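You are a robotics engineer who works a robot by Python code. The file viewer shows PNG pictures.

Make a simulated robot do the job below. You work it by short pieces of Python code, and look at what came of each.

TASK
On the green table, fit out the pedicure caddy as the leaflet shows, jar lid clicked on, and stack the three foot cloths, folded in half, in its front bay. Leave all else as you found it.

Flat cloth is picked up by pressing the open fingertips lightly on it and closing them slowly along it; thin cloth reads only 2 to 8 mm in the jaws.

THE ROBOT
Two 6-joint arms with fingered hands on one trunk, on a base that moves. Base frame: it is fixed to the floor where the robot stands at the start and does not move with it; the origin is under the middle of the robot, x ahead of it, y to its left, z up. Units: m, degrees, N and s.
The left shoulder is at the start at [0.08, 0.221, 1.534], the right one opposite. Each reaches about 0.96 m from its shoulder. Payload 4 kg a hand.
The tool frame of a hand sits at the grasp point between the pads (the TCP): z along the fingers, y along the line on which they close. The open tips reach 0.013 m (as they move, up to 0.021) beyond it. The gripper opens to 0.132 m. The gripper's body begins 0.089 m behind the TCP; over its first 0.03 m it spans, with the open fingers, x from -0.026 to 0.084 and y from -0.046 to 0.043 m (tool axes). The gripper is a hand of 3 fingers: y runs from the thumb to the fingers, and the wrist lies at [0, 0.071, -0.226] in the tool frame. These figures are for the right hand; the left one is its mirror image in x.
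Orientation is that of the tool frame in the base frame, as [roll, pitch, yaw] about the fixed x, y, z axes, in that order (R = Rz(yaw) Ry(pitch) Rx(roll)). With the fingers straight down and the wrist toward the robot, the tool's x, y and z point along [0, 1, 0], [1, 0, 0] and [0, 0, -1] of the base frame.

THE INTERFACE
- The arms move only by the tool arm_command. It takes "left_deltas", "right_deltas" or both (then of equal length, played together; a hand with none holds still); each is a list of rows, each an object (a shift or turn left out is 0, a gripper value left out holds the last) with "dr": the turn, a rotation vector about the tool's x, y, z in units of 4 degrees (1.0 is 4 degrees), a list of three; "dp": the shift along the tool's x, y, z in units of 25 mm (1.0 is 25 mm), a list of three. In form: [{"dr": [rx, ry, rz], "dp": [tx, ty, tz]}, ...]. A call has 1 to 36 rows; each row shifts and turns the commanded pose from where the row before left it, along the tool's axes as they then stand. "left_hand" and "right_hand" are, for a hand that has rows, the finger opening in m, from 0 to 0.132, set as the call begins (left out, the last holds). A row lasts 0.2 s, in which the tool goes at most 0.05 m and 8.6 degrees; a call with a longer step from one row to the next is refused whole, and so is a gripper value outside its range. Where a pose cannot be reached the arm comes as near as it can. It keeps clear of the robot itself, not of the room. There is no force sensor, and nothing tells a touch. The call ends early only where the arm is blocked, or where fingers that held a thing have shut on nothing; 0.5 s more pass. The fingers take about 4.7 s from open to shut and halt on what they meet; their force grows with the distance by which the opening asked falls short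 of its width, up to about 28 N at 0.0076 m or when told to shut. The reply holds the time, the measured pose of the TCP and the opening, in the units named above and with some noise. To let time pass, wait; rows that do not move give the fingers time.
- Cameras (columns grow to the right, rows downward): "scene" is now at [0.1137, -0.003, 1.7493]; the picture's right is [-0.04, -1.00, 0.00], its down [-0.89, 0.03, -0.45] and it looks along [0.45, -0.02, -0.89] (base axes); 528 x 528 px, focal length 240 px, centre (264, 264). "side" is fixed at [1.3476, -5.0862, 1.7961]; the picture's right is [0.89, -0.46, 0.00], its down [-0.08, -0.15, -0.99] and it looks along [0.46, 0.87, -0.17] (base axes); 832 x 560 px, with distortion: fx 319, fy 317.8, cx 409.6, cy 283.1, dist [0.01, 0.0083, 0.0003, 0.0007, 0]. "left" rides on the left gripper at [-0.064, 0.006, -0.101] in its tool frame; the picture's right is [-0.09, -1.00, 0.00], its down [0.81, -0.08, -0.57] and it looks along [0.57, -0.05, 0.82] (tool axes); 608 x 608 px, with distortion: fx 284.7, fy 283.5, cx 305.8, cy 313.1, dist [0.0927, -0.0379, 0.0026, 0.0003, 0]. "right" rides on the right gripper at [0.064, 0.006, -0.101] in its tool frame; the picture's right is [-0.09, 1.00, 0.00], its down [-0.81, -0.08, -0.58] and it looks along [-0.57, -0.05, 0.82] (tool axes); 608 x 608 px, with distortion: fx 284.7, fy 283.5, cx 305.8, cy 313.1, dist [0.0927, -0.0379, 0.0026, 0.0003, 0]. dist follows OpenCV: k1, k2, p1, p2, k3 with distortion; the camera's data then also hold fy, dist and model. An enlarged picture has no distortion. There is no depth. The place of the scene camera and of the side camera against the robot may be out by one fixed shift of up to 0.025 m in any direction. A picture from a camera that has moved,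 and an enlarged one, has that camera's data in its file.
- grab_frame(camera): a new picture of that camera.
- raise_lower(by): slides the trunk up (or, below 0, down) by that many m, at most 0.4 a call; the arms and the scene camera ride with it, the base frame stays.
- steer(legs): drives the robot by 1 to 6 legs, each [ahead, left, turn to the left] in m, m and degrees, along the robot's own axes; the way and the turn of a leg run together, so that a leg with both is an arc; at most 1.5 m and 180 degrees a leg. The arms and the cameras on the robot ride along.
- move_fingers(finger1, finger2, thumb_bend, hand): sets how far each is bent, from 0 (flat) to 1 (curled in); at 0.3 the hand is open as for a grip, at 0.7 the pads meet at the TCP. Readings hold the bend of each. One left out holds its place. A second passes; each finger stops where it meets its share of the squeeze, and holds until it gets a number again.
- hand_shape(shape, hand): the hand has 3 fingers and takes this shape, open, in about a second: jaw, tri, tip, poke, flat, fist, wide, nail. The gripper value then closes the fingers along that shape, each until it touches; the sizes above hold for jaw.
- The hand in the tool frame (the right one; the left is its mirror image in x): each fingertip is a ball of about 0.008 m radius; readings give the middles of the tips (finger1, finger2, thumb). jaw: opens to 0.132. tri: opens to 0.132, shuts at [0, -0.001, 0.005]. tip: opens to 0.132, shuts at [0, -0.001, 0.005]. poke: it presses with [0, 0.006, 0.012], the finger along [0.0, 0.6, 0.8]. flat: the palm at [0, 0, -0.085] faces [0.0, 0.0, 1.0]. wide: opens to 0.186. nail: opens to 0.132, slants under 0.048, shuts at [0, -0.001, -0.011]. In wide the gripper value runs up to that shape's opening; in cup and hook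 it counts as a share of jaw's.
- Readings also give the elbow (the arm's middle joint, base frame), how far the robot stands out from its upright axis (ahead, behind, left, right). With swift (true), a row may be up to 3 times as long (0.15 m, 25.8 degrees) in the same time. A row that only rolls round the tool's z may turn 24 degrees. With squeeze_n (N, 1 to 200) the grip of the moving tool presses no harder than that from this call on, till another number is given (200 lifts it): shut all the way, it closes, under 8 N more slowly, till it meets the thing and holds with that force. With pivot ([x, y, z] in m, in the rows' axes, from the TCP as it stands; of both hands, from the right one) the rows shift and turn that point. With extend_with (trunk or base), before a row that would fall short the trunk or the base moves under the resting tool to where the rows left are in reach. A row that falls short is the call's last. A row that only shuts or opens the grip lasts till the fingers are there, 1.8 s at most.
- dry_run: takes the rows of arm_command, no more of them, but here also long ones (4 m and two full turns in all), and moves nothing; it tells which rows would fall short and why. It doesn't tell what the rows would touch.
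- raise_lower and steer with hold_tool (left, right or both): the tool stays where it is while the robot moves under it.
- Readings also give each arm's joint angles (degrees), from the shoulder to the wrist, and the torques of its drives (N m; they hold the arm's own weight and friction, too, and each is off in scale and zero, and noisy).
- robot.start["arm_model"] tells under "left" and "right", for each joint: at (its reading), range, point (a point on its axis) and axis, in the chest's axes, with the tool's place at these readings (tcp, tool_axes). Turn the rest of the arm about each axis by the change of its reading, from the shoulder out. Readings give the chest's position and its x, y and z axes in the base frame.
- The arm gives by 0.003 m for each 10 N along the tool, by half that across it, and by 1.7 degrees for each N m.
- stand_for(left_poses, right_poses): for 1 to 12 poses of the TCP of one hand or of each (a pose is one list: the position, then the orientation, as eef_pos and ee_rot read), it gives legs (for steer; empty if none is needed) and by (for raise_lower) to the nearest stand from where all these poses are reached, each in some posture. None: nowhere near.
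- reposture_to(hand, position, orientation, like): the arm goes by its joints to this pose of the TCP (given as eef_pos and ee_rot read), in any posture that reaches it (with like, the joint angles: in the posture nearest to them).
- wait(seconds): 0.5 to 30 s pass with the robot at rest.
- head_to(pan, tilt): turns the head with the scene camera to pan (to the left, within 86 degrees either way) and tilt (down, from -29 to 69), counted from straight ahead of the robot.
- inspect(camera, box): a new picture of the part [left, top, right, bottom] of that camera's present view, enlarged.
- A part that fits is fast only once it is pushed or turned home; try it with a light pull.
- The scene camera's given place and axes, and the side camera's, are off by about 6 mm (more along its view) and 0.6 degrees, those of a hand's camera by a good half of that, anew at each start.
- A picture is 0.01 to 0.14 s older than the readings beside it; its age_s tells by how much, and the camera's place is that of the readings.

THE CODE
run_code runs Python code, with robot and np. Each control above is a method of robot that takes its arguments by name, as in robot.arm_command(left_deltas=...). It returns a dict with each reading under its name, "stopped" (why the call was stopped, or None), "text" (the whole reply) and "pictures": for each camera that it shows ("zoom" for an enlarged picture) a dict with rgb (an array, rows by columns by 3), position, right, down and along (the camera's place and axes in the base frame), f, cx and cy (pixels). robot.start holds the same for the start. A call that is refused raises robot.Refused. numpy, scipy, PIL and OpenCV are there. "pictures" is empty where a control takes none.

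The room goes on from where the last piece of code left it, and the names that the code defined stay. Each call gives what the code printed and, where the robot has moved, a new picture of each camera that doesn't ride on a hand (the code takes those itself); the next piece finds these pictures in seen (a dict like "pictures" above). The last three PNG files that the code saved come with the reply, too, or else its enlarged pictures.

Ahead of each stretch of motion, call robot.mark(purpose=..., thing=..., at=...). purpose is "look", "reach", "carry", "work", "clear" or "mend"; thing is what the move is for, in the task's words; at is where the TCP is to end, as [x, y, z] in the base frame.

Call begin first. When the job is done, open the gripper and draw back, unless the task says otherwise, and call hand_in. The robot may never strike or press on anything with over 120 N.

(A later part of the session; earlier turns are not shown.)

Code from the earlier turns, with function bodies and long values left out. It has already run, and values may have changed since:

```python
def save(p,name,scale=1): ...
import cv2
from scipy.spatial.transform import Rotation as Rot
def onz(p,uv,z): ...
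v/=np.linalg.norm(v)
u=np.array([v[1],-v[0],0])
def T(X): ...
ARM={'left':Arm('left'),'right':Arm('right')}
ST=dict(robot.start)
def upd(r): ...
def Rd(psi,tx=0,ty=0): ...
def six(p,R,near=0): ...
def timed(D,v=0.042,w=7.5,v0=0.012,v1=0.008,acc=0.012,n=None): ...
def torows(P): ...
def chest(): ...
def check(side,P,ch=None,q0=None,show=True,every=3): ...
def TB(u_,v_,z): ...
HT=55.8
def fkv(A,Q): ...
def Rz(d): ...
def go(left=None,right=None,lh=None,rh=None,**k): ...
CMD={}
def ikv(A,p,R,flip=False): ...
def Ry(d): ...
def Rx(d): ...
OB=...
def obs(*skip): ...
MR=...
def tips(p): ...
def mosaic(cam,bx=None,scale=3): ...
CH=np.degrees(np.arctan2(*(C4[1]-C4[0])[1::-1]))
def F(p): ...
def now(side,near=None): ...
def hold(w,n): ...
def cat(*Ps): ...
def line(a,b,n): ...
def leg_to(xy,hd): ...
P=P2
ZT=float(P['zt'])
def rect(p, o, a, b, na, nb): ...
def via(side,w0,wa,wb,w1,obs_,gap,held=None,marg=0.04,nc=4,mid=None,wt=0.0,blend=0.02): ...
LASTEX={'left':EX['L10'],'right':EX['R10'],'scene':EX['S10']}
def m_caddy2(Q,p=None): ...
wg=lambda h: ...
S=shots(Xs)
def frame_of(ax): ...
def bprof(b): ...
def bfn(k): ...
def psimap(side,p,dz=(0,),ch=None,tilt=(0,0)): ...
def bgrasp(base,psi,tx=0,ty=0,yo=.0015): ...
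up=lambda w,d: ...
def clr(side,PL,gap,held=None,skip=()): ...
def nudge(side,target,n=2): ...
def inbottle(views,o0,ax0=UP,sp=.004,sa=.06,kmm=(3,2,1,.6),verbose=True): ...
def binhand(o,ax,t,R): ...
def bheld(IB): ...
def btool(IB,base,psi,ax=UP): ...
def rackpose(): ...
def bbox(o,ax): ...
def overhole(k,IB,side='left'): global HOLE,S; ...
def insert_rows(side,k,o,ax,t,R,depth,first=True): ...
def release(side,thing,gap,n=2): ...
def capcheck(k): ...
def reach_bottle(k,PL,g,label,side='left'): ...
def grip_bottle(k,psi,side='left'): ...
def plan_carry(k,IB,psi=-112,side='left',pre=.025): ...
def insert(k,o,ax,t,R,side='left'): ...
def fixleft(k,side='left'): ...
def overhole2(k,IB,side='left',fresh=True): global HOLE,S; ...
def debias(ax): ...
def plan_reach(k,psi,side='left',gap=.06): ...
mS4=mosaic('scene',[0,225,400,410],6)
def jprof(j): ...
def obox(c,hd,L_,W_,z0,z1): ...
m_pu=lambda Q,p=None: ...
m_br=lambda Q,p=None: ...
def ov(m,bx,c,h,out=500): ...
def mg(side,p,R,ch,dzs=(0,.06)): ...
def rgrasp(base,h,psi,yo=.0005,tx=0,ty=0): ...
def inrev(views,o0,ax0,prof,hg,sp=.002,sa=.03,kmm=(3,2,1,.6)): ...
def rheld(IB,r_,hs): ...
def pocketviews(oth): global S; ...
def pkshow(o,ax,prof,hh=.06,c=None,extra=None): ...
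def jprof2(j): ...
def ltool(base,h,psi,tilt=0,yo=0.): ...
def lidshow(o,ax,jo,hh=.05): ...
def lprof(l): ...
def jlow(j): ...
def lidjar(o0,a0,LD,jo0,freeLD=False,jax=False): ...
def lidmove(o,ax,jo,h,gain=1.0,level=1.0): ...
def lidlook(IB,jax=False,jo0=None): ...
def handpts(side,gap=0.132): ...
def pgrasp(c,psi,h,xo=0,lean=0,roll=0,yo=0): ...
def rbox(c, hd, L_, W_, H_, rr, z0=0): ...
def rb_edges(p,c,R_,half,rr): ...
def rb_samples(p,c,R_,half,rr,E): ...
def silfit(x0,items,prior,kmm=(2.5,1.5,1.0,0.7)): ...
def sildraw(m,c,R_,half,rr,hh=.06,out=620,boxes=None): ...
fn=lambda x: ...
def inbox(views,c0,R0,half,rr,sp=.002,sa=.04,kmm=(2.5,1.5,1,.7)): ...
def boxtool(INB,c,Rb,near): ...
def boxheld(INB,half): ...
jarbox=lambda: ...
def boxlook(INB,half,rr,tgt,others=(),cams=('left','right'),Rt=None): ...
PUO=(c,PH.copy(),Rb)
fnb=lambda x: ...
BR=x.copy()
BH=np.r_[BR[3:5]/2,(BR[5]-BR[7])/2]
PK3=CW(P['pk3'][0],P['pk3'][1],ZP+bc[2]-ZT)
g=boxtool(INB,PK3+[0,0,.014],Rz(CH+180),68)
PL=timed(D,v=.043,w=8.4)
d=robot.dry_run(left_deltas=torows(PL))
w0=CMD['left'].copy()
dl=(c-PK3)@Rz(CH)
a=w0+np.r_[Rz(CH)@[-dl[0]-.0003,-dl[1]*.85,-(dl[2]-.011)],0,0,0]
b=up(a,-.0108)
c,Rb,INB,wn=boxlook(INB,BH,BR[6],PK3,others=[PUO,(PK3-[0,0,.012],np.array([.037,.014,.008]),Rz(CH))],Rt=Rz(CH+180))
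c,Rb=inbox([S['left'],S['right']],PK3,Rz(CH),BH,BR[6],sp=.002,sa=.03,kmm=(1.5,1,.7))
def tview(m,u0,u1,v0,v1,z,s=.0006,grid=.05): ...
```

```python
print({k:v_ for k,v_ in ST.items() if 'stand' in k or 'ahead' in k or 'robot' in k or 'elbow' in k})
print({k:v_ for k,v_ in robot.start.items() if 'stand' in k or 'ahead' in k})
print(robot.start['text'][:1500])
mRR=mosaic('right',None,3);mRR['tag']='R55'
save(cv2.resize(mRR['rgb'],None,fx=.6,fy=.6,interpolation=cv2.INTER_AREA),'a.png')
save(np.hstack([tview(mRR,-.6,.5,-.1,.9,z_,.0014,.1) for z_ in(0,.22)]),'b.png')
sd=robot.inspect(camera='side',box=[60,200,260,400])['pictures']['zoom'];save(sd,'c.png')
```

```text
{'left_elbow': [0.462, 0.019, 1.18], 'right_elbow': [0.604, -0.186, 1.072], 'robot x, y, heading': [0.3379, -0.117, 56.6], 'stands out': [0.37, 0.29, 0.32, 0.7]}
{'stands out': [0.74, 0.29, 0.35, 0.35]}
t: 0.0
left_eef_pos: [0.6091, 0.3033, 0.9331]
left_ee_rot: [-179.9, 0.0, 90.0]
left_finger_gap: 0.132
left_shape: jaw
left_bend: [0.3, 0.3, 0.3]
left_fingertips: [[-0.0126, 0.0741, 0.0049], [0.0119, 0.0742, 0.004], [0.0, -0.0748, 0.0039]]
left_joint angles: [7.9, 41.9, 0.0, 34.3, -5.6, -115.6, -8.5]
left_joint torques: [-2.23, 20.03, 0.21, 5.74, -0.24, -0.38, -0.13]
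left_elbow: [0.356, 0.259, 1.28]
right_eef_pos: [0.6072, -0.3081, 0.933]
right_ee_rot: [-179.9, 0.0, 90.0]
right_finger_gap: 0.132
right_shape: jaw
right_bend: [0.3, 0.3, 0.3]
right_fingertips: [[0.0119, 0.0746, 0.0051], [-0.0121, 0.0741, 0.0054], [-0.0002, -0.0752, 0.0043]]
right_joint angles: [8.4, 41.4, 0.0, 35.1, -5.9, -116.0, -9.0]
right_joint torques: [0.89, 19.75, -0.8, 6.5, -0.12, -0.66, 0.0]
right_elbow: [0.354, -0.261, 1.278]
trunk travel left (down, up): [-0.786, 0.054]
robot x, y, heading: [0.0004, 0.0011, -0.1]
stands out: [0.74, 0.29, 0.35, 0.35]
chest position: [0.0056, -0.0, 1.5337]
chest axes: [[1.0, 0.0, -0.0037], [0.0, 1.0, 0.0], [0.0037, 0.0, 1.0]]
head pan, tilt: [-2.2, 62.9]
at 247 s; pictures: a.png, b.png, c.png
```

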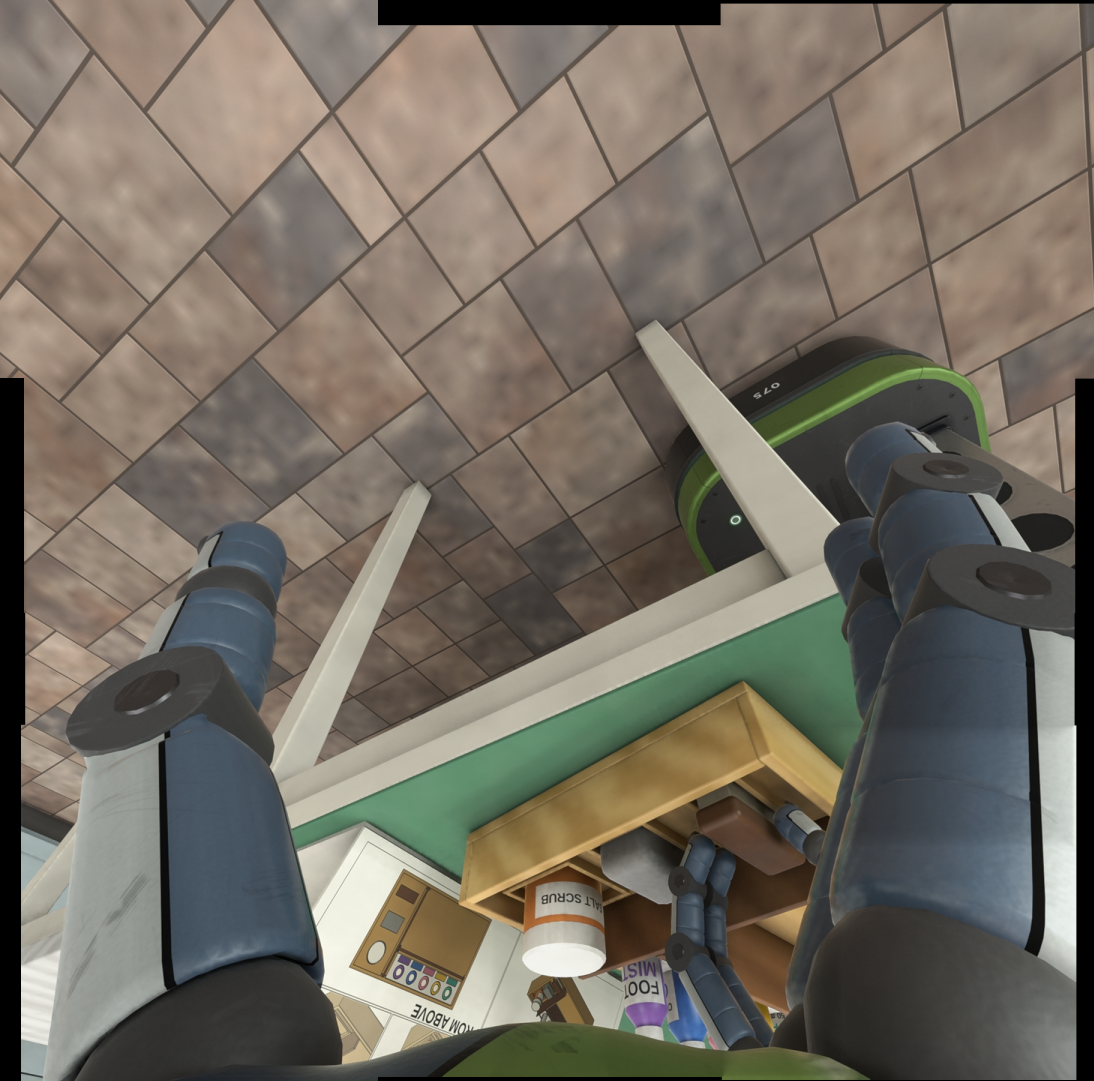

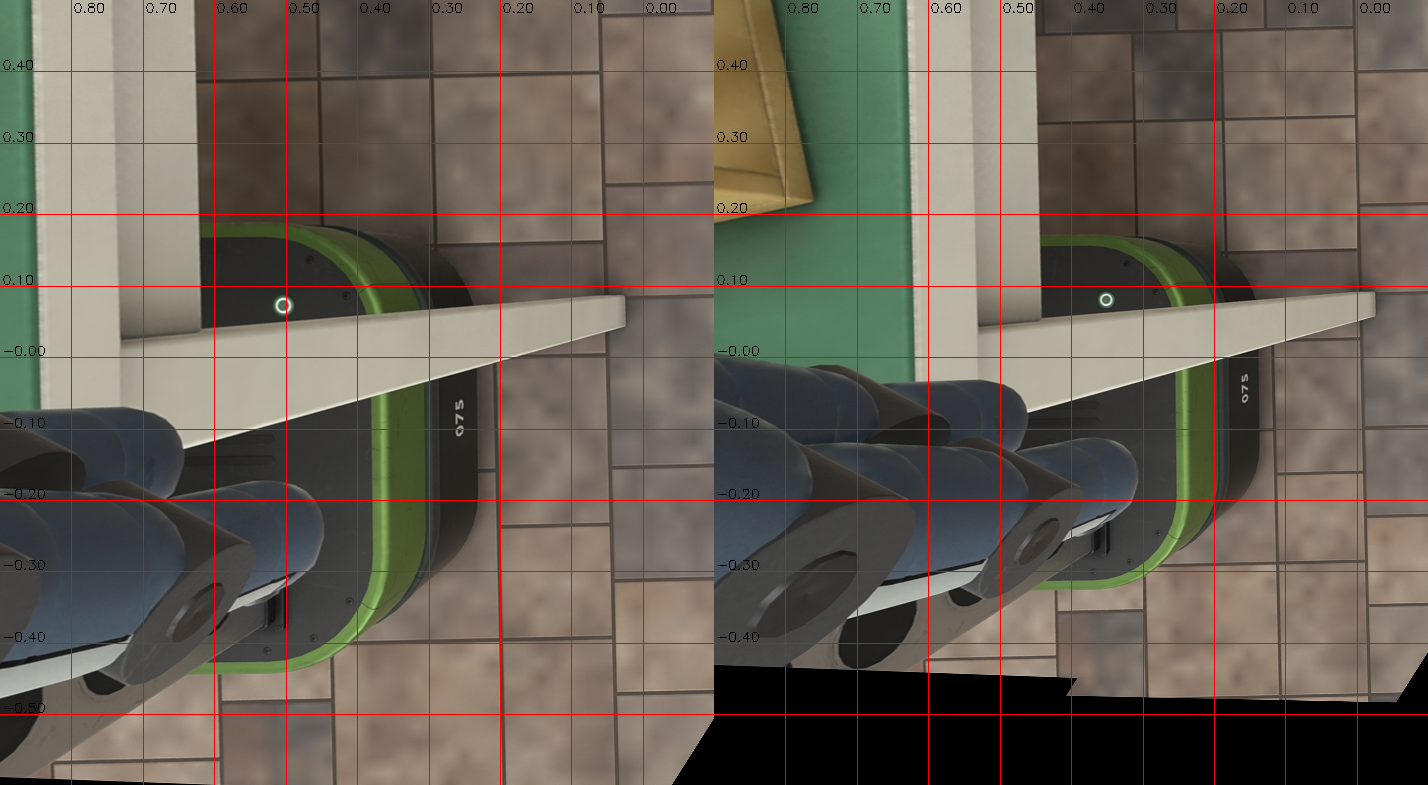

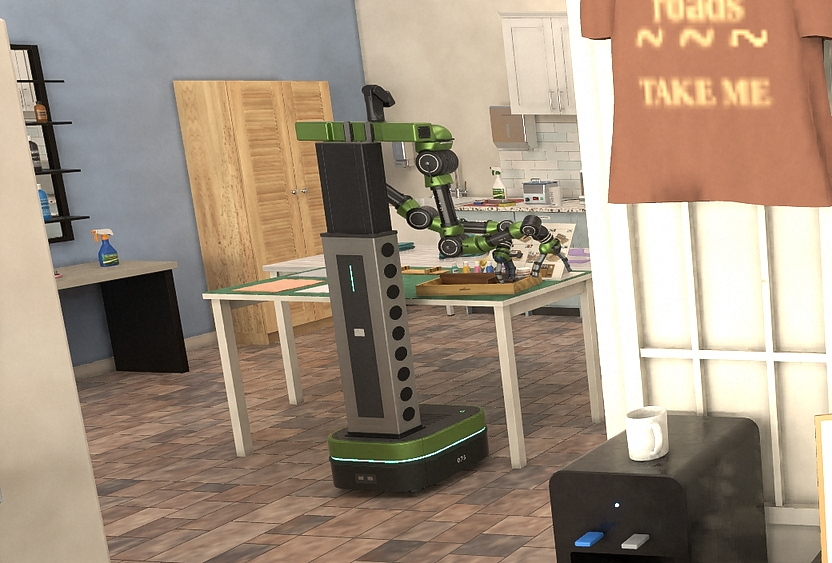

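```python
for s_ in('left','right'):print(s_,np.degrees(ARM[s_].rng).round(0).tolist())
def m2(side,x_,y_,z_,psi,zc,tilt=0):
    R=Ry(tilt)@Rd(psi);Q_,m=ikv(ARM[side],np.array([[x_-.005,y_,z_-zc]]),R);return m[0].min(),int(m[0].argmin()),np.degrees(Q_[0]).round(0)
for zc in(1.447,1.40,1.35,1.30):
    print('chest',zc)
    for x_ in(.42,.46,.5,.55,.62,.70,.766):
        print('  x',x_,[ '%d(j%d)'%m2('left',x_,.08,ZT+h,180,zc)[:2] for h in(.017,.1,.19)],m2('left',x_,.08,ZT+.017,180,zc)[2])
```

```text
left [[-107.0, 107.0], [-66.0, 124.0], [2.0, 147.0], [-164.0, 164.0], [-115.0, 115.0], [-172.0, 172.0]]
right [[-107.0, 107.0], [-66.0, 124.0], [2.0, 147.0], [-164.0, 164.0], [-115.0, 115.0], [-172.0, 172.0]]
chest 1.447
  x 0.42 ['24(j5)', '19(j5)', '14(j5)'] [ -28.  -12.  107.  -20.  -60. -148.]
  x 0.46 ['20(j5)', '16(j5)', '11(j5)'] [ -25.   -7.  102.  -18.  -59. -151.]
  x 0.5 ['17(j5)', '13(j5)', '10(j5)'] [ -22.   -1.   96.  -16.  -58. -154.]
  x 0.55 ['15(j5)', '11(j5)', '8(j5)'] [ -19.    6.   87.  -15.  -57. -157.]
  x 0.62 ['13(j5)', '9(j5)', '7(j5)'] [ -17.   17.   73.  -13.  -52. -159.]
  x 0.7 ['13(j5)', '8(j5)', '6(j5)'] [ -14.   33.   49.  -13.  -43. -159.]
  x 0.766 ['-12(j2)', '9(j5)', '6(j5)'] [ -13.   53.   12.  -18.  -27. -154.]
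chest 1.4
  x 0.42 ['21(j5)', '16(j5)', '11(j5)'] [ -28.  -12.  114.  -19.  -67. -151.]
  x 0.46 ['18(j5)', '13(j5)', '9(j5)'] [ -25.   -6.  109.  -17.  -67. -154.]
  x 0.5 ['15(j5)', '11(j5)', '8(j5)'] [ -22.   -1.  103.  -15.  -66. -156.]
  x 0.55 ['13(j5)', '10(j5)', '6(j5)'] [ -19.    6.   95.  -14.  -64. -159.]
  x 0.62 ['11(j5)', '8(j5)', '5(j5)'] [ -17.   17.   81.  -12.  -60. -161.]
  x 0.7 ['10(j5)', '7(j5)', '5(j5)'] [ -14.   31.   60.  -12.  -52. -162.]
  x 0.766 ['3(j2)', '7(j5)', '5(j5)'] [ -13.   49.   26.  -14.  -37. -159.]
chest 1.35
  x 0.42 ['18(j5)', '13(j5)', '7(j4)'] [ -28.  -10.  122.  -18.  -76. -154.]
  x 0.46 ['15(j5)', '11(j5)', '7(j5)'] [ -25.   -5.  116.  -16.  -75. -156.]
  x 0.5 ['13(j5)', '9(j5)', '6(j5)'] [ -22.    1.  110.  -14.  -74. -159.]
  x 0.55 ['11(j5)', '8(j5)', '5(j5)'] [ -19.    8.  102.  -13.  -72. -161.]
  x 0.62 ['9(j5)', '6(j5)', '4(j5)'] [ -17.   18.   88.  -11.  -68. -163.]
  x 0.7 ['8(j5)', '5(j5)', '3(j5)'] [ -14.   30.   69.  -11.  -61. -164.]
  x 0.766 ['8(j5)', '6(j5)', '4(j5)'] [ -13.   44.   44.  -11.  -50. -163.]
chest 1.3
  x 0.42 ['15(j5)', '10(j5)', '-1(j4)'] [ -28.   -7.  128.  -17.  -84. -156.]
  x 0.46 ['13(j5)', '9(j5)', '1(j4)'] [ -24.   -2.  122.  -15.  -83. -159.]
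  x 0.5 ['11(j5)', '7(j5)', '3(j5)'] [ -22.    3.  116.  -14.  -82. -161.]
  x 0.55 ['9(j5)', '6(j5)', '3(j5)'] [ -19.   10.  108.  -12.  -80. -163.]
  x 0.62 ['7(j5)', '5(j5)', '3(j5)'] [ -17.   20.   94.  -11.  -75. -164.]
  x 0.7 ['6(j5)', '4(j5)', '3(j5)'] [ -14.   32.   75.  -10.  -68. -165.]
  x 0.766 ['6(j5)', '4(j5)', '3(j5)'] [ -13.   44.   54.  -10.  -59. -165.]
at 247 s; pictures: none, as the robot has not moved
```

```python
CC={'white':np.array([.1645,.9635]),'orange':np.array([.158,1.284]),'grey':np.array([.466,1.341])}
w0=CMD['left'].copy();b=up(w0,.075);Qs=check('left',line(w0,b,4),show=False)
robot.mark(purpose='clear',thing='brush',at=[float(x) for x in b[:3]])
r=go(left=line(w0,b,4))
def drive(xy,hd,by=None):
    x0,y0,h0=ST['robot x, y, heading'];leg=leg_to(xy,hd)
    r=upd(robot.steer(legs=[leg]));x1,y1,h1=r['robot x, y, heading'];print('t',r['t'],r['stopped'],'leg',np.round(leg,3),'at',r['robot x, y, heading'],'table',T([x1,y1,0]).round(3))
    for s_ in('left','right'):
        w=CMD[s_];Rr=Rz(h1-h0);CMD[s_]=six(np.r_[x1,y1,0]+Rr@(w[:3]-np.r_[x0,y0,0]),Rr@Rd(*w[3:]),w[3]+h1-h0);print(s_,((now(s_)-CMD[s_])*[1e3,1e3,1e3,1,1,1]).round(1))
    return r
cw=TB(*CC['white'],ZT)
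robot.mark(purpose='reach',thing='white foot cloth',at=[float(x) for x in cw+v*.08+[0,0,.017]])
r=drive(TB(CC['white'][0]-.5,CC['white'][1],0),HT)
mW=mosaic('scene',[100,180,430,400],6);mW['tag']='x'
save(tview(mW,-.02,.7,.75,1.6,ZT+.004),'a.png')
```

```text
left rows 4 worst margin(deg,row,joint) (np.float64(12.3), 4, 4) err 0.0000 max dq 5.1 min elbow z 1.18
t 248.1 stopped None
left at [ 0.7702 -0.1085  0.9556 67.4039  1.2696 -0.8533] err [-2.6 -0.9  0.6  0.  -0.2  0.1] gap 0.0357 q [-68.1, 37.4, 0.0, 60.9, 38.8, -103.0, 86.2]
t 251.1 None leg [-0.261  0.502 -0.8  ] at [-0.212, -0.0459, 54.2] table [-0.322  0.958]
left [-7.9  1.7  1.3  0.4 -0.1  0. ]
right [-5.6  2.8  1.5  0.3 -0.  -0.2]
at 251 s; pictures: scene, side, a.png
```

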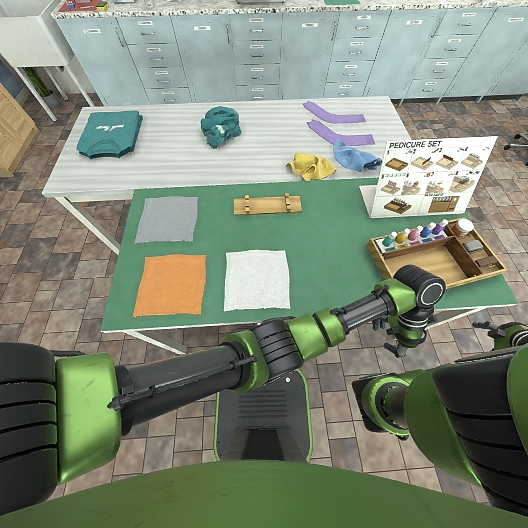

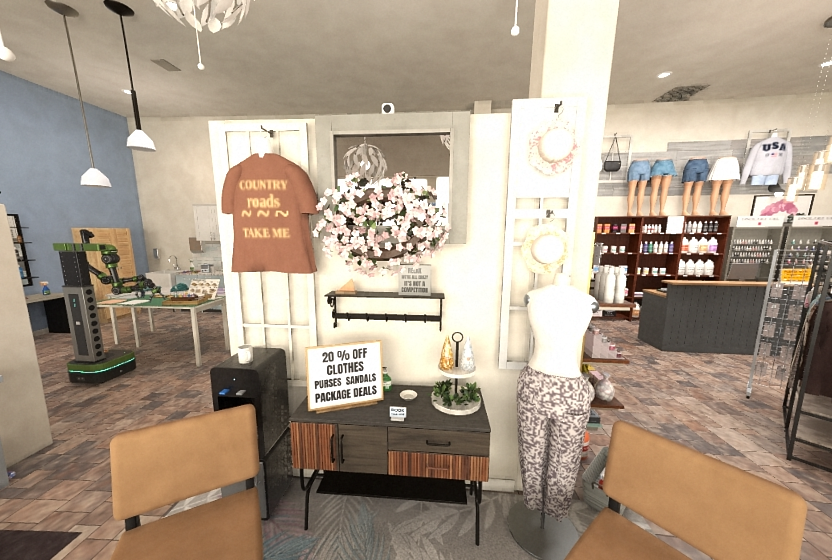

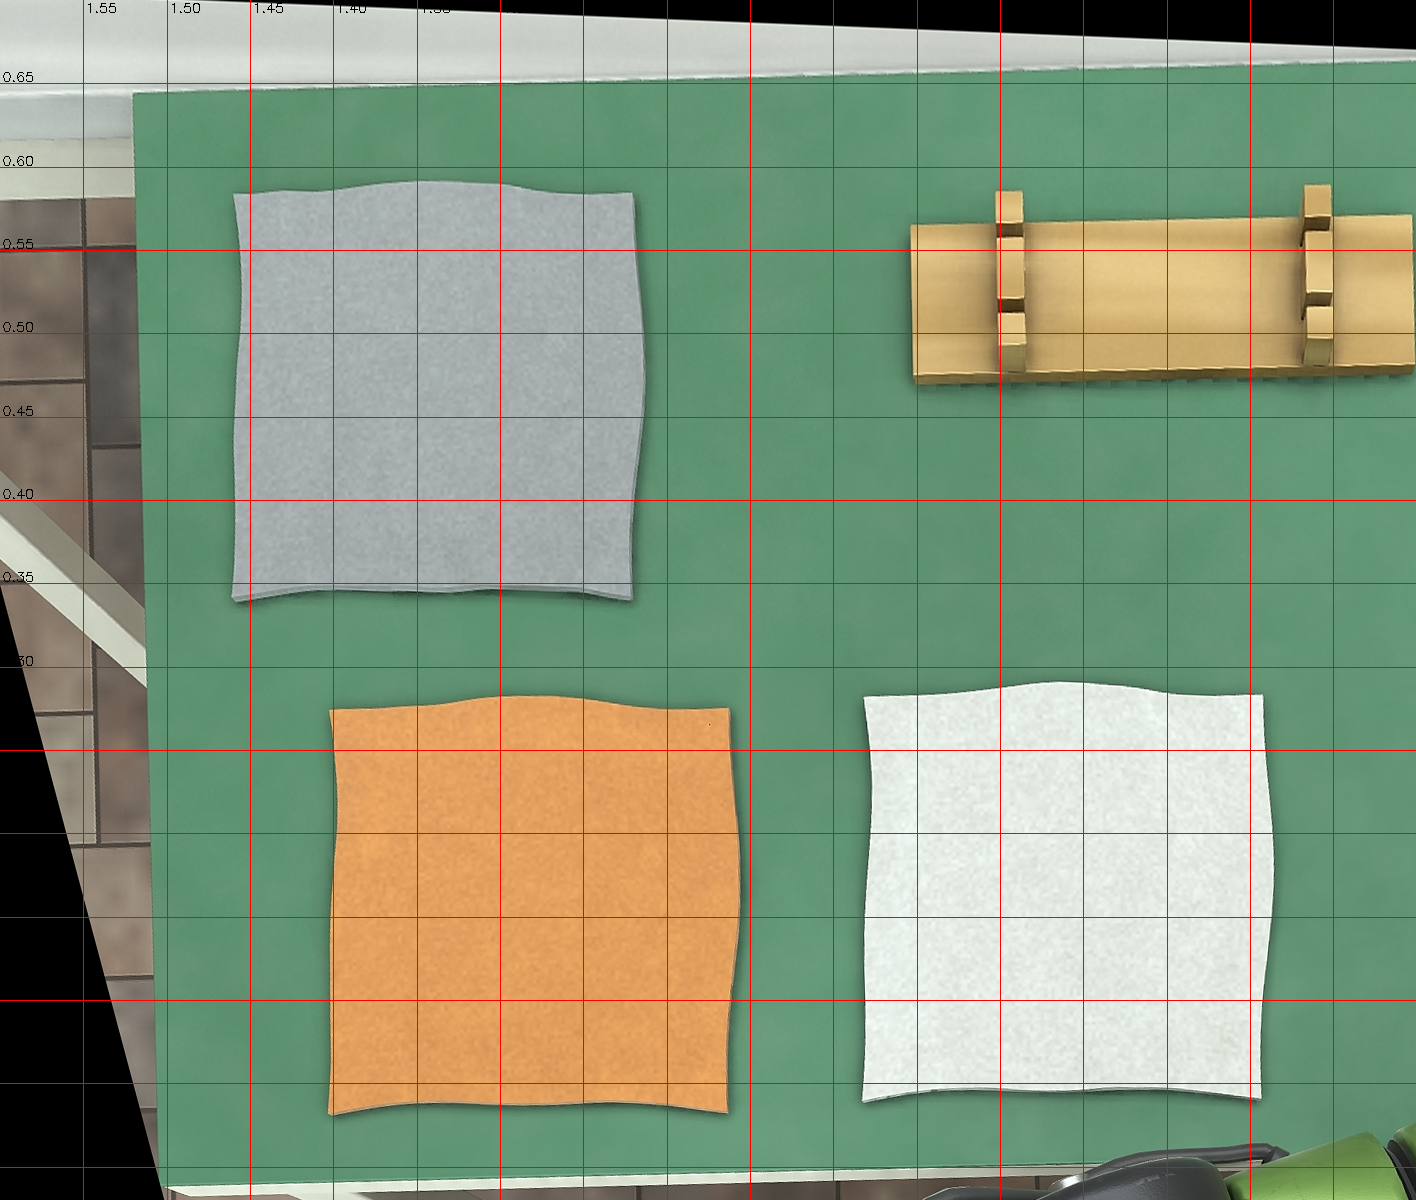

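```python
CMD['left']=now('left')-np.r_[-.0026,-.0008,.0006,0,0,0];CMD['right']=now('right')-np.r_[-.0009,-.0019,.0015,0,0,0]
def campose():
    p=robot.grab_frame(camera='scene')['pictures']['scene'];return np.array(p['position']),np.degrees(np.arctan2(p['right'][1],p['right'][0]))
def drive(xy,hd):
    c0_,h0=campose();pre={s_:now(s_) for s_ in('left','right')};leg=leg_to(xy,hd)
    r=upd(robot.steer(legs=[leg]));c1_,h1=campose();dh=(h1-h0+180)%360-180;x1,y1,_=r['robot x, y, heading'];print('t',r['t'],r['stopped'],'leg',np.round(leg,3),'at',r['robot x, y, heading'],'table',T([x1,y1,0]).round(3))
    for s_ in('left','right'):
        w=CMD[s_];Rr=Rz(dh);CMD[s_]=six(np.r_[c1_[:2],0]+Rr@(w[:3]-np.r_[c0_[:2],0]),Rr@Rd(*w[3:]),w[3]+dh);print(s_,((now(s_)-CMD[s_])*[1e3,1e3,1e3,1,1,1]).round(1))
    return r
HS=.08;ROLL=-1.2
def pair(c,hd,zt,roll=ROLL,hs=HS,lean=0):
    """two tool poses: c = xy of the middle, hd = heading the robot faces, zt = height of the tips' undersides"""
    out={};lat=Rz(hd)[:,1]
    for s_,sg,near in(('left',1,hd-180),('right',-1,hd+180)):
        R=Rd(hd+180)@Rx(roll+lean);out[s_]=six(np.r_[c[:2],zt+.008]+lat*sg*hs-R@[0,0,.0048],R,near)
    return out
def armpts(side,w,q,gap):
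    c,C=chest();p,R,Ps=fkv(ARM[side],q[None]);el=Ps[2][0]@C.T+c;wr=Ps[4][0]@C.T+c;H=handpts(side,gap)
    X=np.c_[H[:,:3]@Rd(*w[3:]).T+w[:3],H[:,3]]
    return np.vstack([X]+[np.r_[el+(wr-el)*s,.055+.02*(s<.1)] for s in np.linspace(0,1,6)])
def between(PLl,PLr,gap=.06):
    n=max(len(PLl),len(PLr));ex_=lambda P_:np.vstack([P_]+[P_[-1:]]*(n-len(P_)));A_,B_=ex_(PLl),ex_(PLr)
    Ql=check('left',A_,show=False);Qr=check('right',B_,show=False);d=[]
    for a,b,qa_,qb_ in zip(A_,B_,Ql,Qr):
        X=armpts('left',a,qa_,gap);Y=armpts('right',b,qb_,gap);d.append((np.linalg.norm(X[:,None,:3]-Y[None,:,:3],axis=2)-X[:,None,3]-Y[None,:,3]).min())
    print('between arms',np.round(d,2))
G=pair(cw,HT,ZT+.004+.012);print(G);PLs={}
for s_ in G:
    w0=CMD[s_].copy();D=via(s_,w0,w0+[0,0,1e-4,0,0,0],up(G[s_],.03),G[s_],obs(),0.06,marg=.05,wt=.03,nc=5)
    PLs[s_]=timed(D,v=.04,w=8.4,acc=.014);check(s_,PLs[s_],every=4);clr(s_,PLs[s_],.06)
between(PLs['left'],PLs['right'])
```

```text
{'left': array([  -0.0092,    0.4042,    0.851 , -124.2   ,   -0.9925,    0.6745]), 'right': array([  0.1231,   0.3143,   0.851 , 235.8   ,  -0.9925,   0.6745])}
q [ -68.   39.   58.   39. -102.   85.] margin [ 39.  85.  40. 125.  13.  87.]
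q [ -21.   -2.  105.  -15.  -66. -157.] margin [ 86.  64.  42. 149.  49.  15.]
clear [0.129 0.109 0.095 0.076 0.058 0.052 0.05  0.05  0.051 0.05  0.05  0.05  0.051 0.054 0.055 0.053] max tilt 28 len 0.56
0 [ 0.218 -0.052  0.956 65.352  1.248 -1.011] [ -68.   39.   58.   39. -102.   85.] elbow [-0.09  0.09  1.18] 
4 [  0.223   0.021   0.922  41.113   1.509 -12.569] [ -63.   33.   63.   28. -110.   53.] elbow [-0.11  0.11  1.16] 
8 [  0.226   0.105   0.902  10.508  -3.216 -24.574] [ -56.   27.   71.   11. -112.   12.] elbow [-0.15  0.14  1.13] 
12 [  0.197   0.188   0.902 -22.743 -10.418 -25.739] [ -48.   20.   80.   -6. -111.  -31.] elbow [-0.18  0.16  1.11] 
16 [  0.137   0.265   0.899 -55.926 -15.443 -18.217] [ -39.   14.   89.  -18. -102.  -73.] elbow [-0.23  0.18  1.09] 
20 [  0.07    0.333   0.896 -87.84  -13.179  -7.928] [ -31.    7.   97.  -22.  -88. -111.] elbow [-0.27  0.18  1.08] 
24 [   0.007    0.392    0.888 -117.59    -3.653   -0.509] [ -23.   -0.  104.  -17.  -71. -148.] elbow [-0.32  0.16  1.07] 
27 [  -0.009    0.404    0.851 -124.2     -0.992    0.675] [ -21.   -3.  100.  -15.  -62. -155.] elbow [-0.33  0.16  1.07] 
left rows 27 worst margin(deg,row,joint) (np.float64(3.0), 10, 4) err 0.0000 max dq 10.9 min elbow z 1.07
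clear {'hand:table': (0.016, 27)}
q [ 79.   0. 111.  30. -84. 133.] margin [ 28.  66.  36. 134.  31.  39.]
q [ -24.   -0.  102.  -15.  -66. -156.] margin [ 83.  66.  45. 149.  49.  16.]
clear [0.133 0.108 0.089 0.063 0.064 0.052 0.053 0.051 0.05  0.05  0.052 0.054 0.056 0.058 0.057 0.053] max tilt 34 len 0.63
0 [   0.412   -0.234    0.933 -153.325    0.032   -0.023] [ 79.   0. 111.  30. -84. 133.] elbow [ 0.05 -0.13  1.07] 
4 [   0.399   -0.185    0.927 -126.827   -5.544   -2.465] [ 72.  -3. 113.  33. -92. 114.] elbow [ 0.03 -0.12  1.07] 
8 [  0.379  -0.127   0.917 -94.491  -9.076  -9.511] [  63.   -7.  116.   33. -100.   91.] elbow [ 0.   -0.11  1.07] 
12 [  0.36   -0.074   0.91  -61.985  -7.674 -18.924] [  54.  -10.  118.   28. -107.   67.] elbow [-0.02 -0.11  1.07] 
16 [  0.344  -0.029   0.907 -29.094  -1.169 -27.692] [  44.  -13.  120.   20. -111.   42.] elbow [-0.04 -0.12  1.07] 
20 [  0.328   0.015   0.906   4.692   9.176 -31.41 ] [  35.  -15.  121.    8. -112.   16.] elbow [-0.05 -0.13  1.08] 
24 [  0.308   0.058   0.905  39.105  19.293 -27.442] [  25.  -15.  121.   -4. -112.  -10.] elbow [-0.04 -0.14  1.08] 
28 [  0.284   0.1     0.902  73.166  24.397 -17.166] [  16.  -14.  119.  -15. -110.  -36.] elbow [-0.03 -0.14  1.07] 
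32 [  0.257   0.141   0.9   106.324  22.672  -5.363] [   7.  -11.  117.  -23. -107.  -61.] elbow [-0.01 -0.13  1.07] 
36 [  0.229   0.181   0.899 138.987  16.209   3.328] [  -2.   -8.  114.  -28. -100.  -85.] elbow [ 0.   -0.12  1.07] 
40 [  0.2     0.226   0.898 171.742   9.097   6.709] [ -10.   -5.  111.  -28.  -89. -108.] elbow [ 0.01 -0.11  1.07] 
44 [  0.164   0.272   0.893 204.439   3.231   5.332] [ -17.   -3.  108.  -24.  -76. -131.] elbow [ 0.02 -0.09  1.07] 
48 [  0.126   0.312   0.881 233.957  -0.766   1.016] [ -24.   -1.  103.  -16.  -67. -154.] elbow [ 0.02 -0.08  1.07] 
50 [  0.123   0.314   0.851 235.8    -0.992   0.675] [ -24.   -1.   98.  -16.  -62. -154.] elbow [ 0.02 -0.08  1.07] 
right rows 50 worst margin(deg,row,joint) (np.float64(3.0), 22, 4) err 0.0000 max dq 6.5 min elbow z 1.07
clear {'hand:table': (0.016, 50)}
left rows 50 worst margin(deg,row,joint) (np.float64(3.0), 10, 4) err 0.0000 max dq 10.9 min elbow z 1.07
right rows 50 worst margin(deg,row,joint) (np.float64(3.0), 22, 4) err 0.0000 max dq 6.5 min elbow z 1.07
between arms [0.04 0.04 0.06 0.07 0.09 0.1  0.11 0.11 0.12 0.13 0.14 0.15 0.17 0.18 0.19 0.2  0.2  0.21 0.22 0.23 0.23 0.24 0.25 0.25 0.26 0.27 0.27 0.27 0.28
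 0.27 0.26 0.25 0.23 0.22 0.21 0.2  0.19 0.17 0.16 0.15 0.14 0.13 0.11 0.1  0.09 0.08 0.07 0.05 0.05 0.04 0.04]
at 251 s; pictures: none, as the robot has not moved
```

```python
print(ST['right_joint angles'])
n1=len(PLs['left'])
d=robot.dry_run(left_deltas=torows(PLs['left']),right_deltas=torows(PLs['right'][:n1]));print(d['text'][:300])
assert 'every row is in reach' in d['text']
r=go(left=PLs['left'],right=PLs['right'][:n1],lh=.056,rh=.056);assert r['stopped'] is None
robot.mark(purpose='reach',thing='white foot cloth',at=[float(x) for x in G['right'][:3]-[0,0,.012]])
d=robot.dry_run(right_deltas=torows(PLs['right'][n1-1:]));print(d['text'][:300])
assert 'every row is in reach' in d['text']
r=go(right=PLs['right'][n1-1:])
print(ST['left_fingertips'],ST['right_fingertips'])
def both(name='a.png',sc=2,size=900):
    global ML,MR
    ML=mosaic('left',None,sc);MR=mosaic('right',None,sc);ML['tag']=MR['tag']='x'
    save(np.hstack([cv2.resize(m['rgb'],(size,size),interpolation=cv2.INTER_AREA) for m in(ML,MR)]),name)
both()
```

```text
[80.1, 0.1, 0.0, 110.9, 30.8, -84.7, 132.2]
every row is in reach
left fingertips at the last pose, as now bent (base frame): [[-0.036, 0.389, 0.847], [-0.016, 0.376, 0.847], [0.004, 0.426, 0.845]]
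right fingertips at the last pose, as now bent (base frame): [[0.306, 0.156, 0.936], [0.328, 0.145, 0.939], [0.267, 0.031, 0.864]]
t 257.6 stopped None
left at [  -0.0107    0.4043    0.8513 -124.1      -0.9937    0.6728] err [-1.5  0.1  0.3  0.1 -0.  -0. ] gap 0.0555 q [-20.5, -3.6, 0.0, 101.4, -15.3, -61.8, -155.3]
right at [  0.2911   0.0886   0.9044  64.6534  23.718  -20.045 ] err [ 0.4 -1.   1.5 -0.1 -0.   0. ] gap 0.0543 q [18.7, -15.2, 0.0, 121.3, -11.9, -111.0, -29.9]
every row is in reach
right fingertips at the last pose, as now bent (base frame): [[0.113, 0.278, 0.847], [0.094, 0.291, 0.847], [0.144, 0.344, 0.848]]
t 262.8 stopped None
right at [  0.123    0.3138   0.8526 235.8019  -0.7974   0.7837] err [-0.1 -0.5  1.6  0.   0.2  0.1] gap 0.0543 q [-24.4, -1.6, 0.0, 99.4, -16.0, -62.1, -153.9]
[[-0.0128, 0.0344, 0.0043], [0.0113, 0.0364, 0.0052], [0.0005, -0.0374, 0.0039]] [[0.0123, 0.0353, 0.0063], [-0.0115, 0.0345, 0.0063], [0.0001, -0.0373, 0.0046]]
at 263 s; pictures: scene, side, a.png
```

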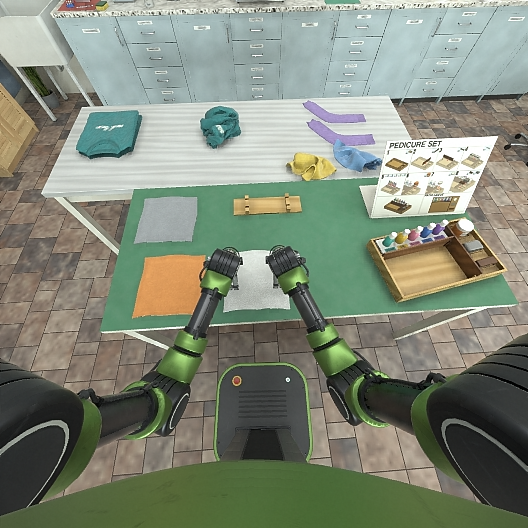

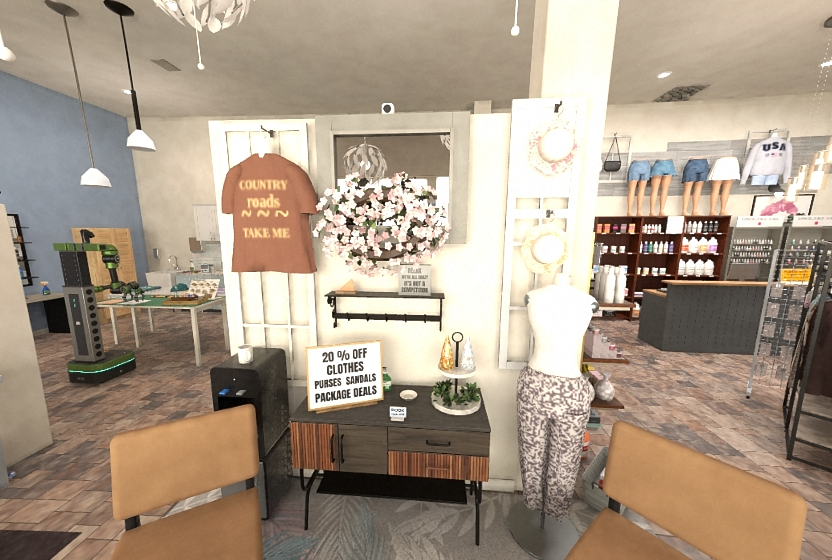

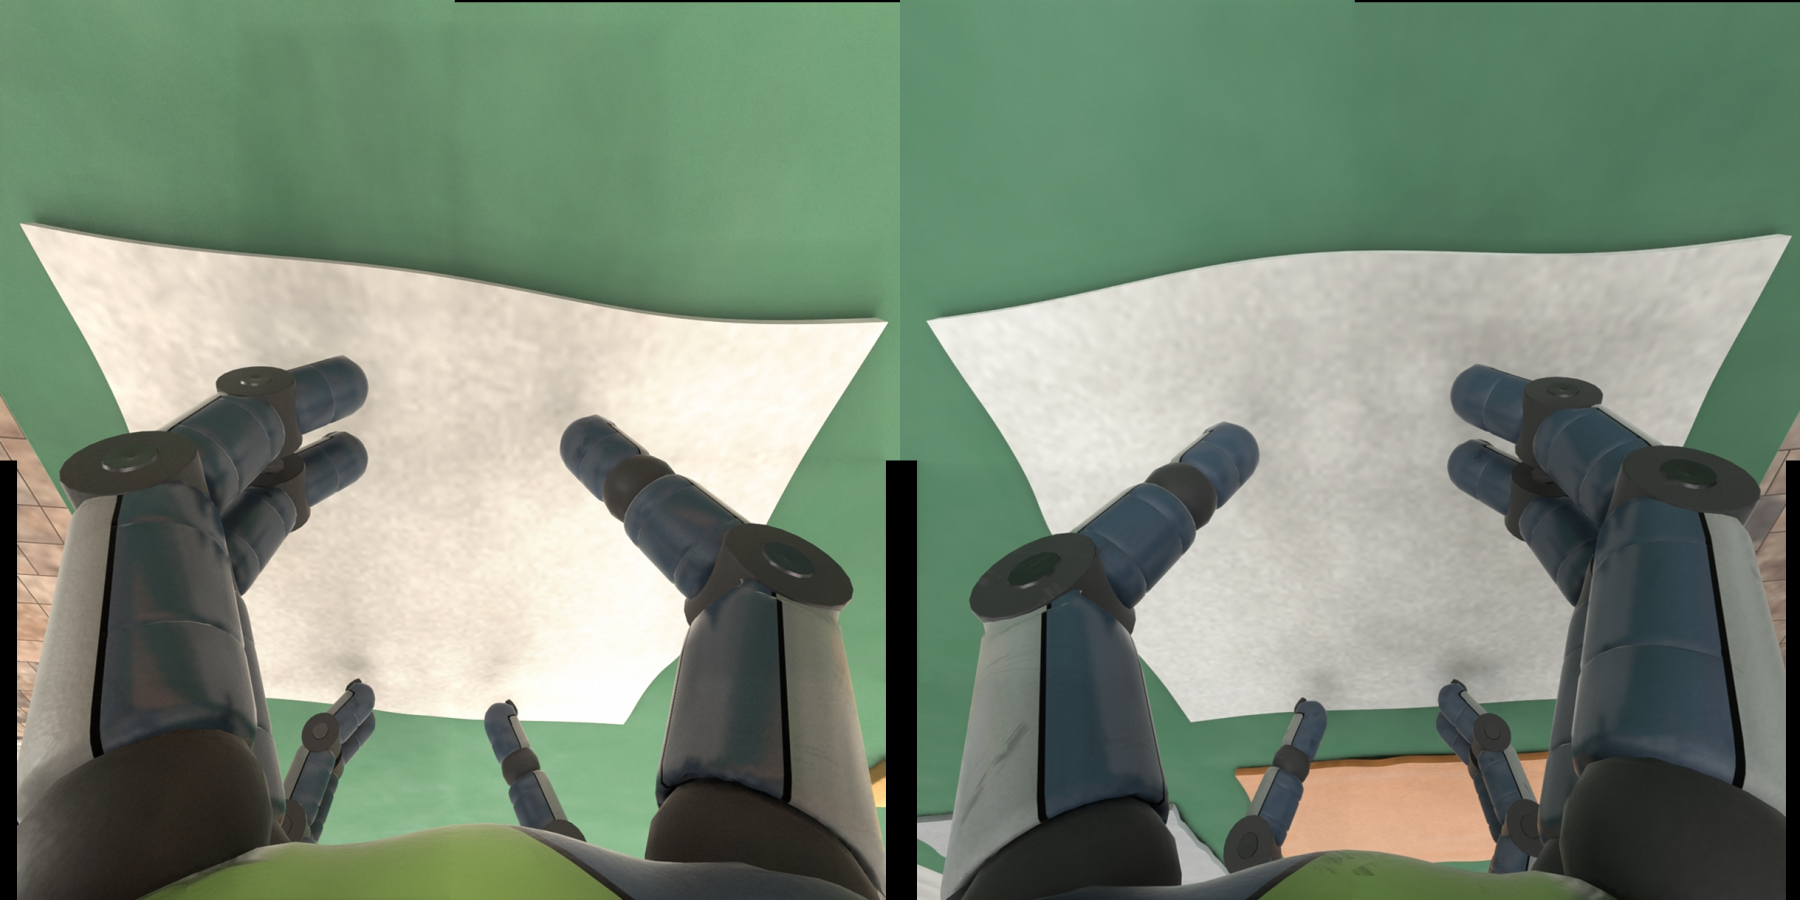

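```python
def px(m,x_,y_,size=900): return np.array([(x_+.5)*m['rgb'].shape[1]/size-.5,(y_+.5)*m['rgb'].shape[0]/size-.5])
for m,pts in((ML,[(20,224),(888,322),(625,724)]),(MR,[(27,321),(891,236),(291,721)])):
    print([T(onz(F(m),px(m,*p_),ZT+.004)).round(4).tolist() for p_ in pts],'tips',[np.r_[T(x_),x_[2]-ZT].round(4).tolist() for x_ in tips(m)])
save(np.hstack([tview(m,.0,.32,.8,1.13,ZT+.004,.0004,.02) for m in(ML,MR)]),'a.png')
```

```text
Traceback (most recent call last):
  File "code166", line 3, in <module>
    print([T(onz(F(m),px(m,*p_),ZT+.004)).round(4).tolist() for p_ in pts],'tips',[np.r_[T(x_),x_[2]-ZT].round(4).tolist() for x_ in tips(m)])
                                                                                                                                     ~~~~^^^
  File "code25", line 6, in tips
    t,R=toolpose(p);return np.array(p['tips'])@R.T+t
        ~~~~~~~~^^^
  File "code25", line 4, in toolpose
    side=p['cam'];p=rawof(p);R=camR(p)@MR[side].T;return p['position']-R@MT[side],R
                                       ~~^^^^^^
KeyError: 'left'
at 263 s; pictures: none, as the robot has not moved
```

```python
VL,VR=ML,MR
MR={'left':Rot.from_rotvec([-26.48,29.10,-92.01],degrees=True).as_matrix(),'right':Rot.from_rotvec([-26.48,-29.10,92.01],degrees=True).as_matrix()}
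def both(name='a.png',sc=2,size=900):
    global VL,VR
    VL=mosaic('left',None,sc);VR=mosaic('right',None,sc);VL['tag']=VR['tag']='x'
    save(np.hstack([cv2.resize(m['rgb'],(size,size),interpolation=cv2.INTER_AREA) for m in(VL,VR)]),name)
for m,pts in((VL,[(20,224),(888,322),(625,724)]),(VR,[(27,321),(891,236),(291,721)])):
    print([T(onz(F(m),px(m,*p_),ZT+.004)).round(4).tolist() for p_ in pts],'tips',[np.r_[T(x_),x_[2]-ZT].round(4).tolist() for x_ in tips(m)])
save(np.hstack([tview(m,.0,.32,.8,1.13,ZT+.004,.0004,.02) for m in(VL,VR)]),'a.png')
print(now('left'),now('right'))
```

```text
[[0.0402, 1.0831], [0.2824, 1.0824], [0.285, 0.8433]] tips [[0.1295, 1.057, 0.0257], [0.1275, 1.0329, 0.0249], [0.2013, 1.0438, 0.0244]]
[[0.2823, 0.8415], [0.0401, 0.8426], [0.2811, 1.0803]] tips [[0.1278, 0.8707, 0.0248], [0.1286, 0.8945, 0.0249], [0.2005, 0.8829, 0.025]]
[  -0.0102    0.4042    0.8514 -124.1288   -1.1595    0.6429] [  0.1228   0.3129   0.8527 235.8162  -0.8721   0.8804]
at 263 s; pictures: a.png
```

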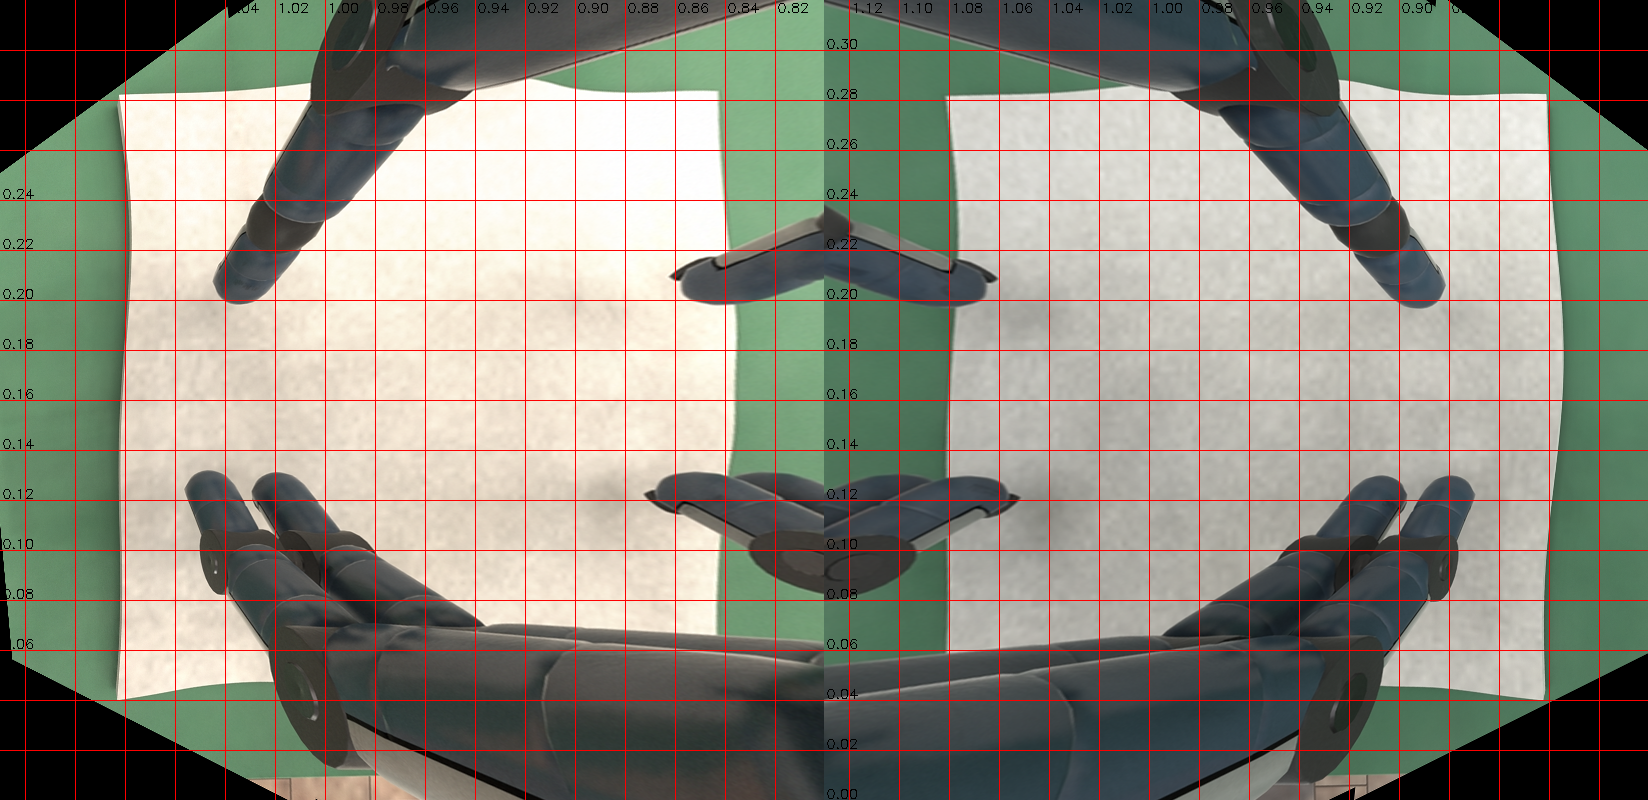

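```python
def nudge2(G,n):
    return {s_:nudge(s_,G[s_],n) for s_ in G}
G=pair(TB(.162,.963,0),HT,ZT+.0022);PP=nudge2(G,3)
r=go(**PP);print(ST['left_joint torques'],ST['right_joint torques'])
robot.mark(purpose='work',thing='white foot cloth',at=[float(x) for x in G['left'][:3]])
r=go(left=hold(CMD['left'],10),right=hold(CMD['right'],10),lh=0.0,rh=0.0,squeeze_n=20)
print(ST['left_fingertips'],ST['right_fingertips'])
both()
```

```text
t 263.8 stopped None
left at [  -0.011     0.4024    0.8378 -124.101    -1.0497    0.59  ] err [-1.8  0.5  1.   0.2 -0.2 -0.1] gap 0.0558 q [-20.8, -3.9, 0.0, 99.4, -15.9, -59.7, -154.2]
right at [  0.1224   0.313    0.8378 235.6981  -1.0214   0.4547] err [-0.  -0.3  2.2 -0.1  0.1 -0. ] gap 0.0546 q [-24.7, -1.6, 0.0, 97.0, -17.0, -60.0, -152.7]
[-1.34, 7.24, 0.24, 6.59, -0.36, 0.38, -0.18] [0.32, 6.77, -0.81, 6.71, -0.26, 0.18, 0.05]
t 268.7 stopped None
left at [  -0.0113    0.4015    0.8382 -124.1011   -1.1325    0.646 ] err [-2.1 -0.4  1.4  0.2 -0.3 -0.1] gap 0.0051 q [-20.8, -3.8, 0.0, 99.4, -15.8, -59.8, -154.3]
right at [  0.1213   0.3124   0.8382 235.7979  -1.1049   0.5091] err [-1.1 -0.9  2.6  0.   0.   0. ] gap 0.0012 q [-24.7, -1.6, 0.0, 97.0, -16.9, -60.1, -152.8]
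[[-0.012, 0.0032, 0.0054], [0.0118, 0.0015, 0.0052], [0.0004, -0.0167, 0.0037]] [[0.0116, 0.0051, 0.0062], [-0.0123, 0.0056, 0.0054], [-0.0004, -0.0125, 0.0039]]
at 269 s; pictures: scene, side, a.png
```

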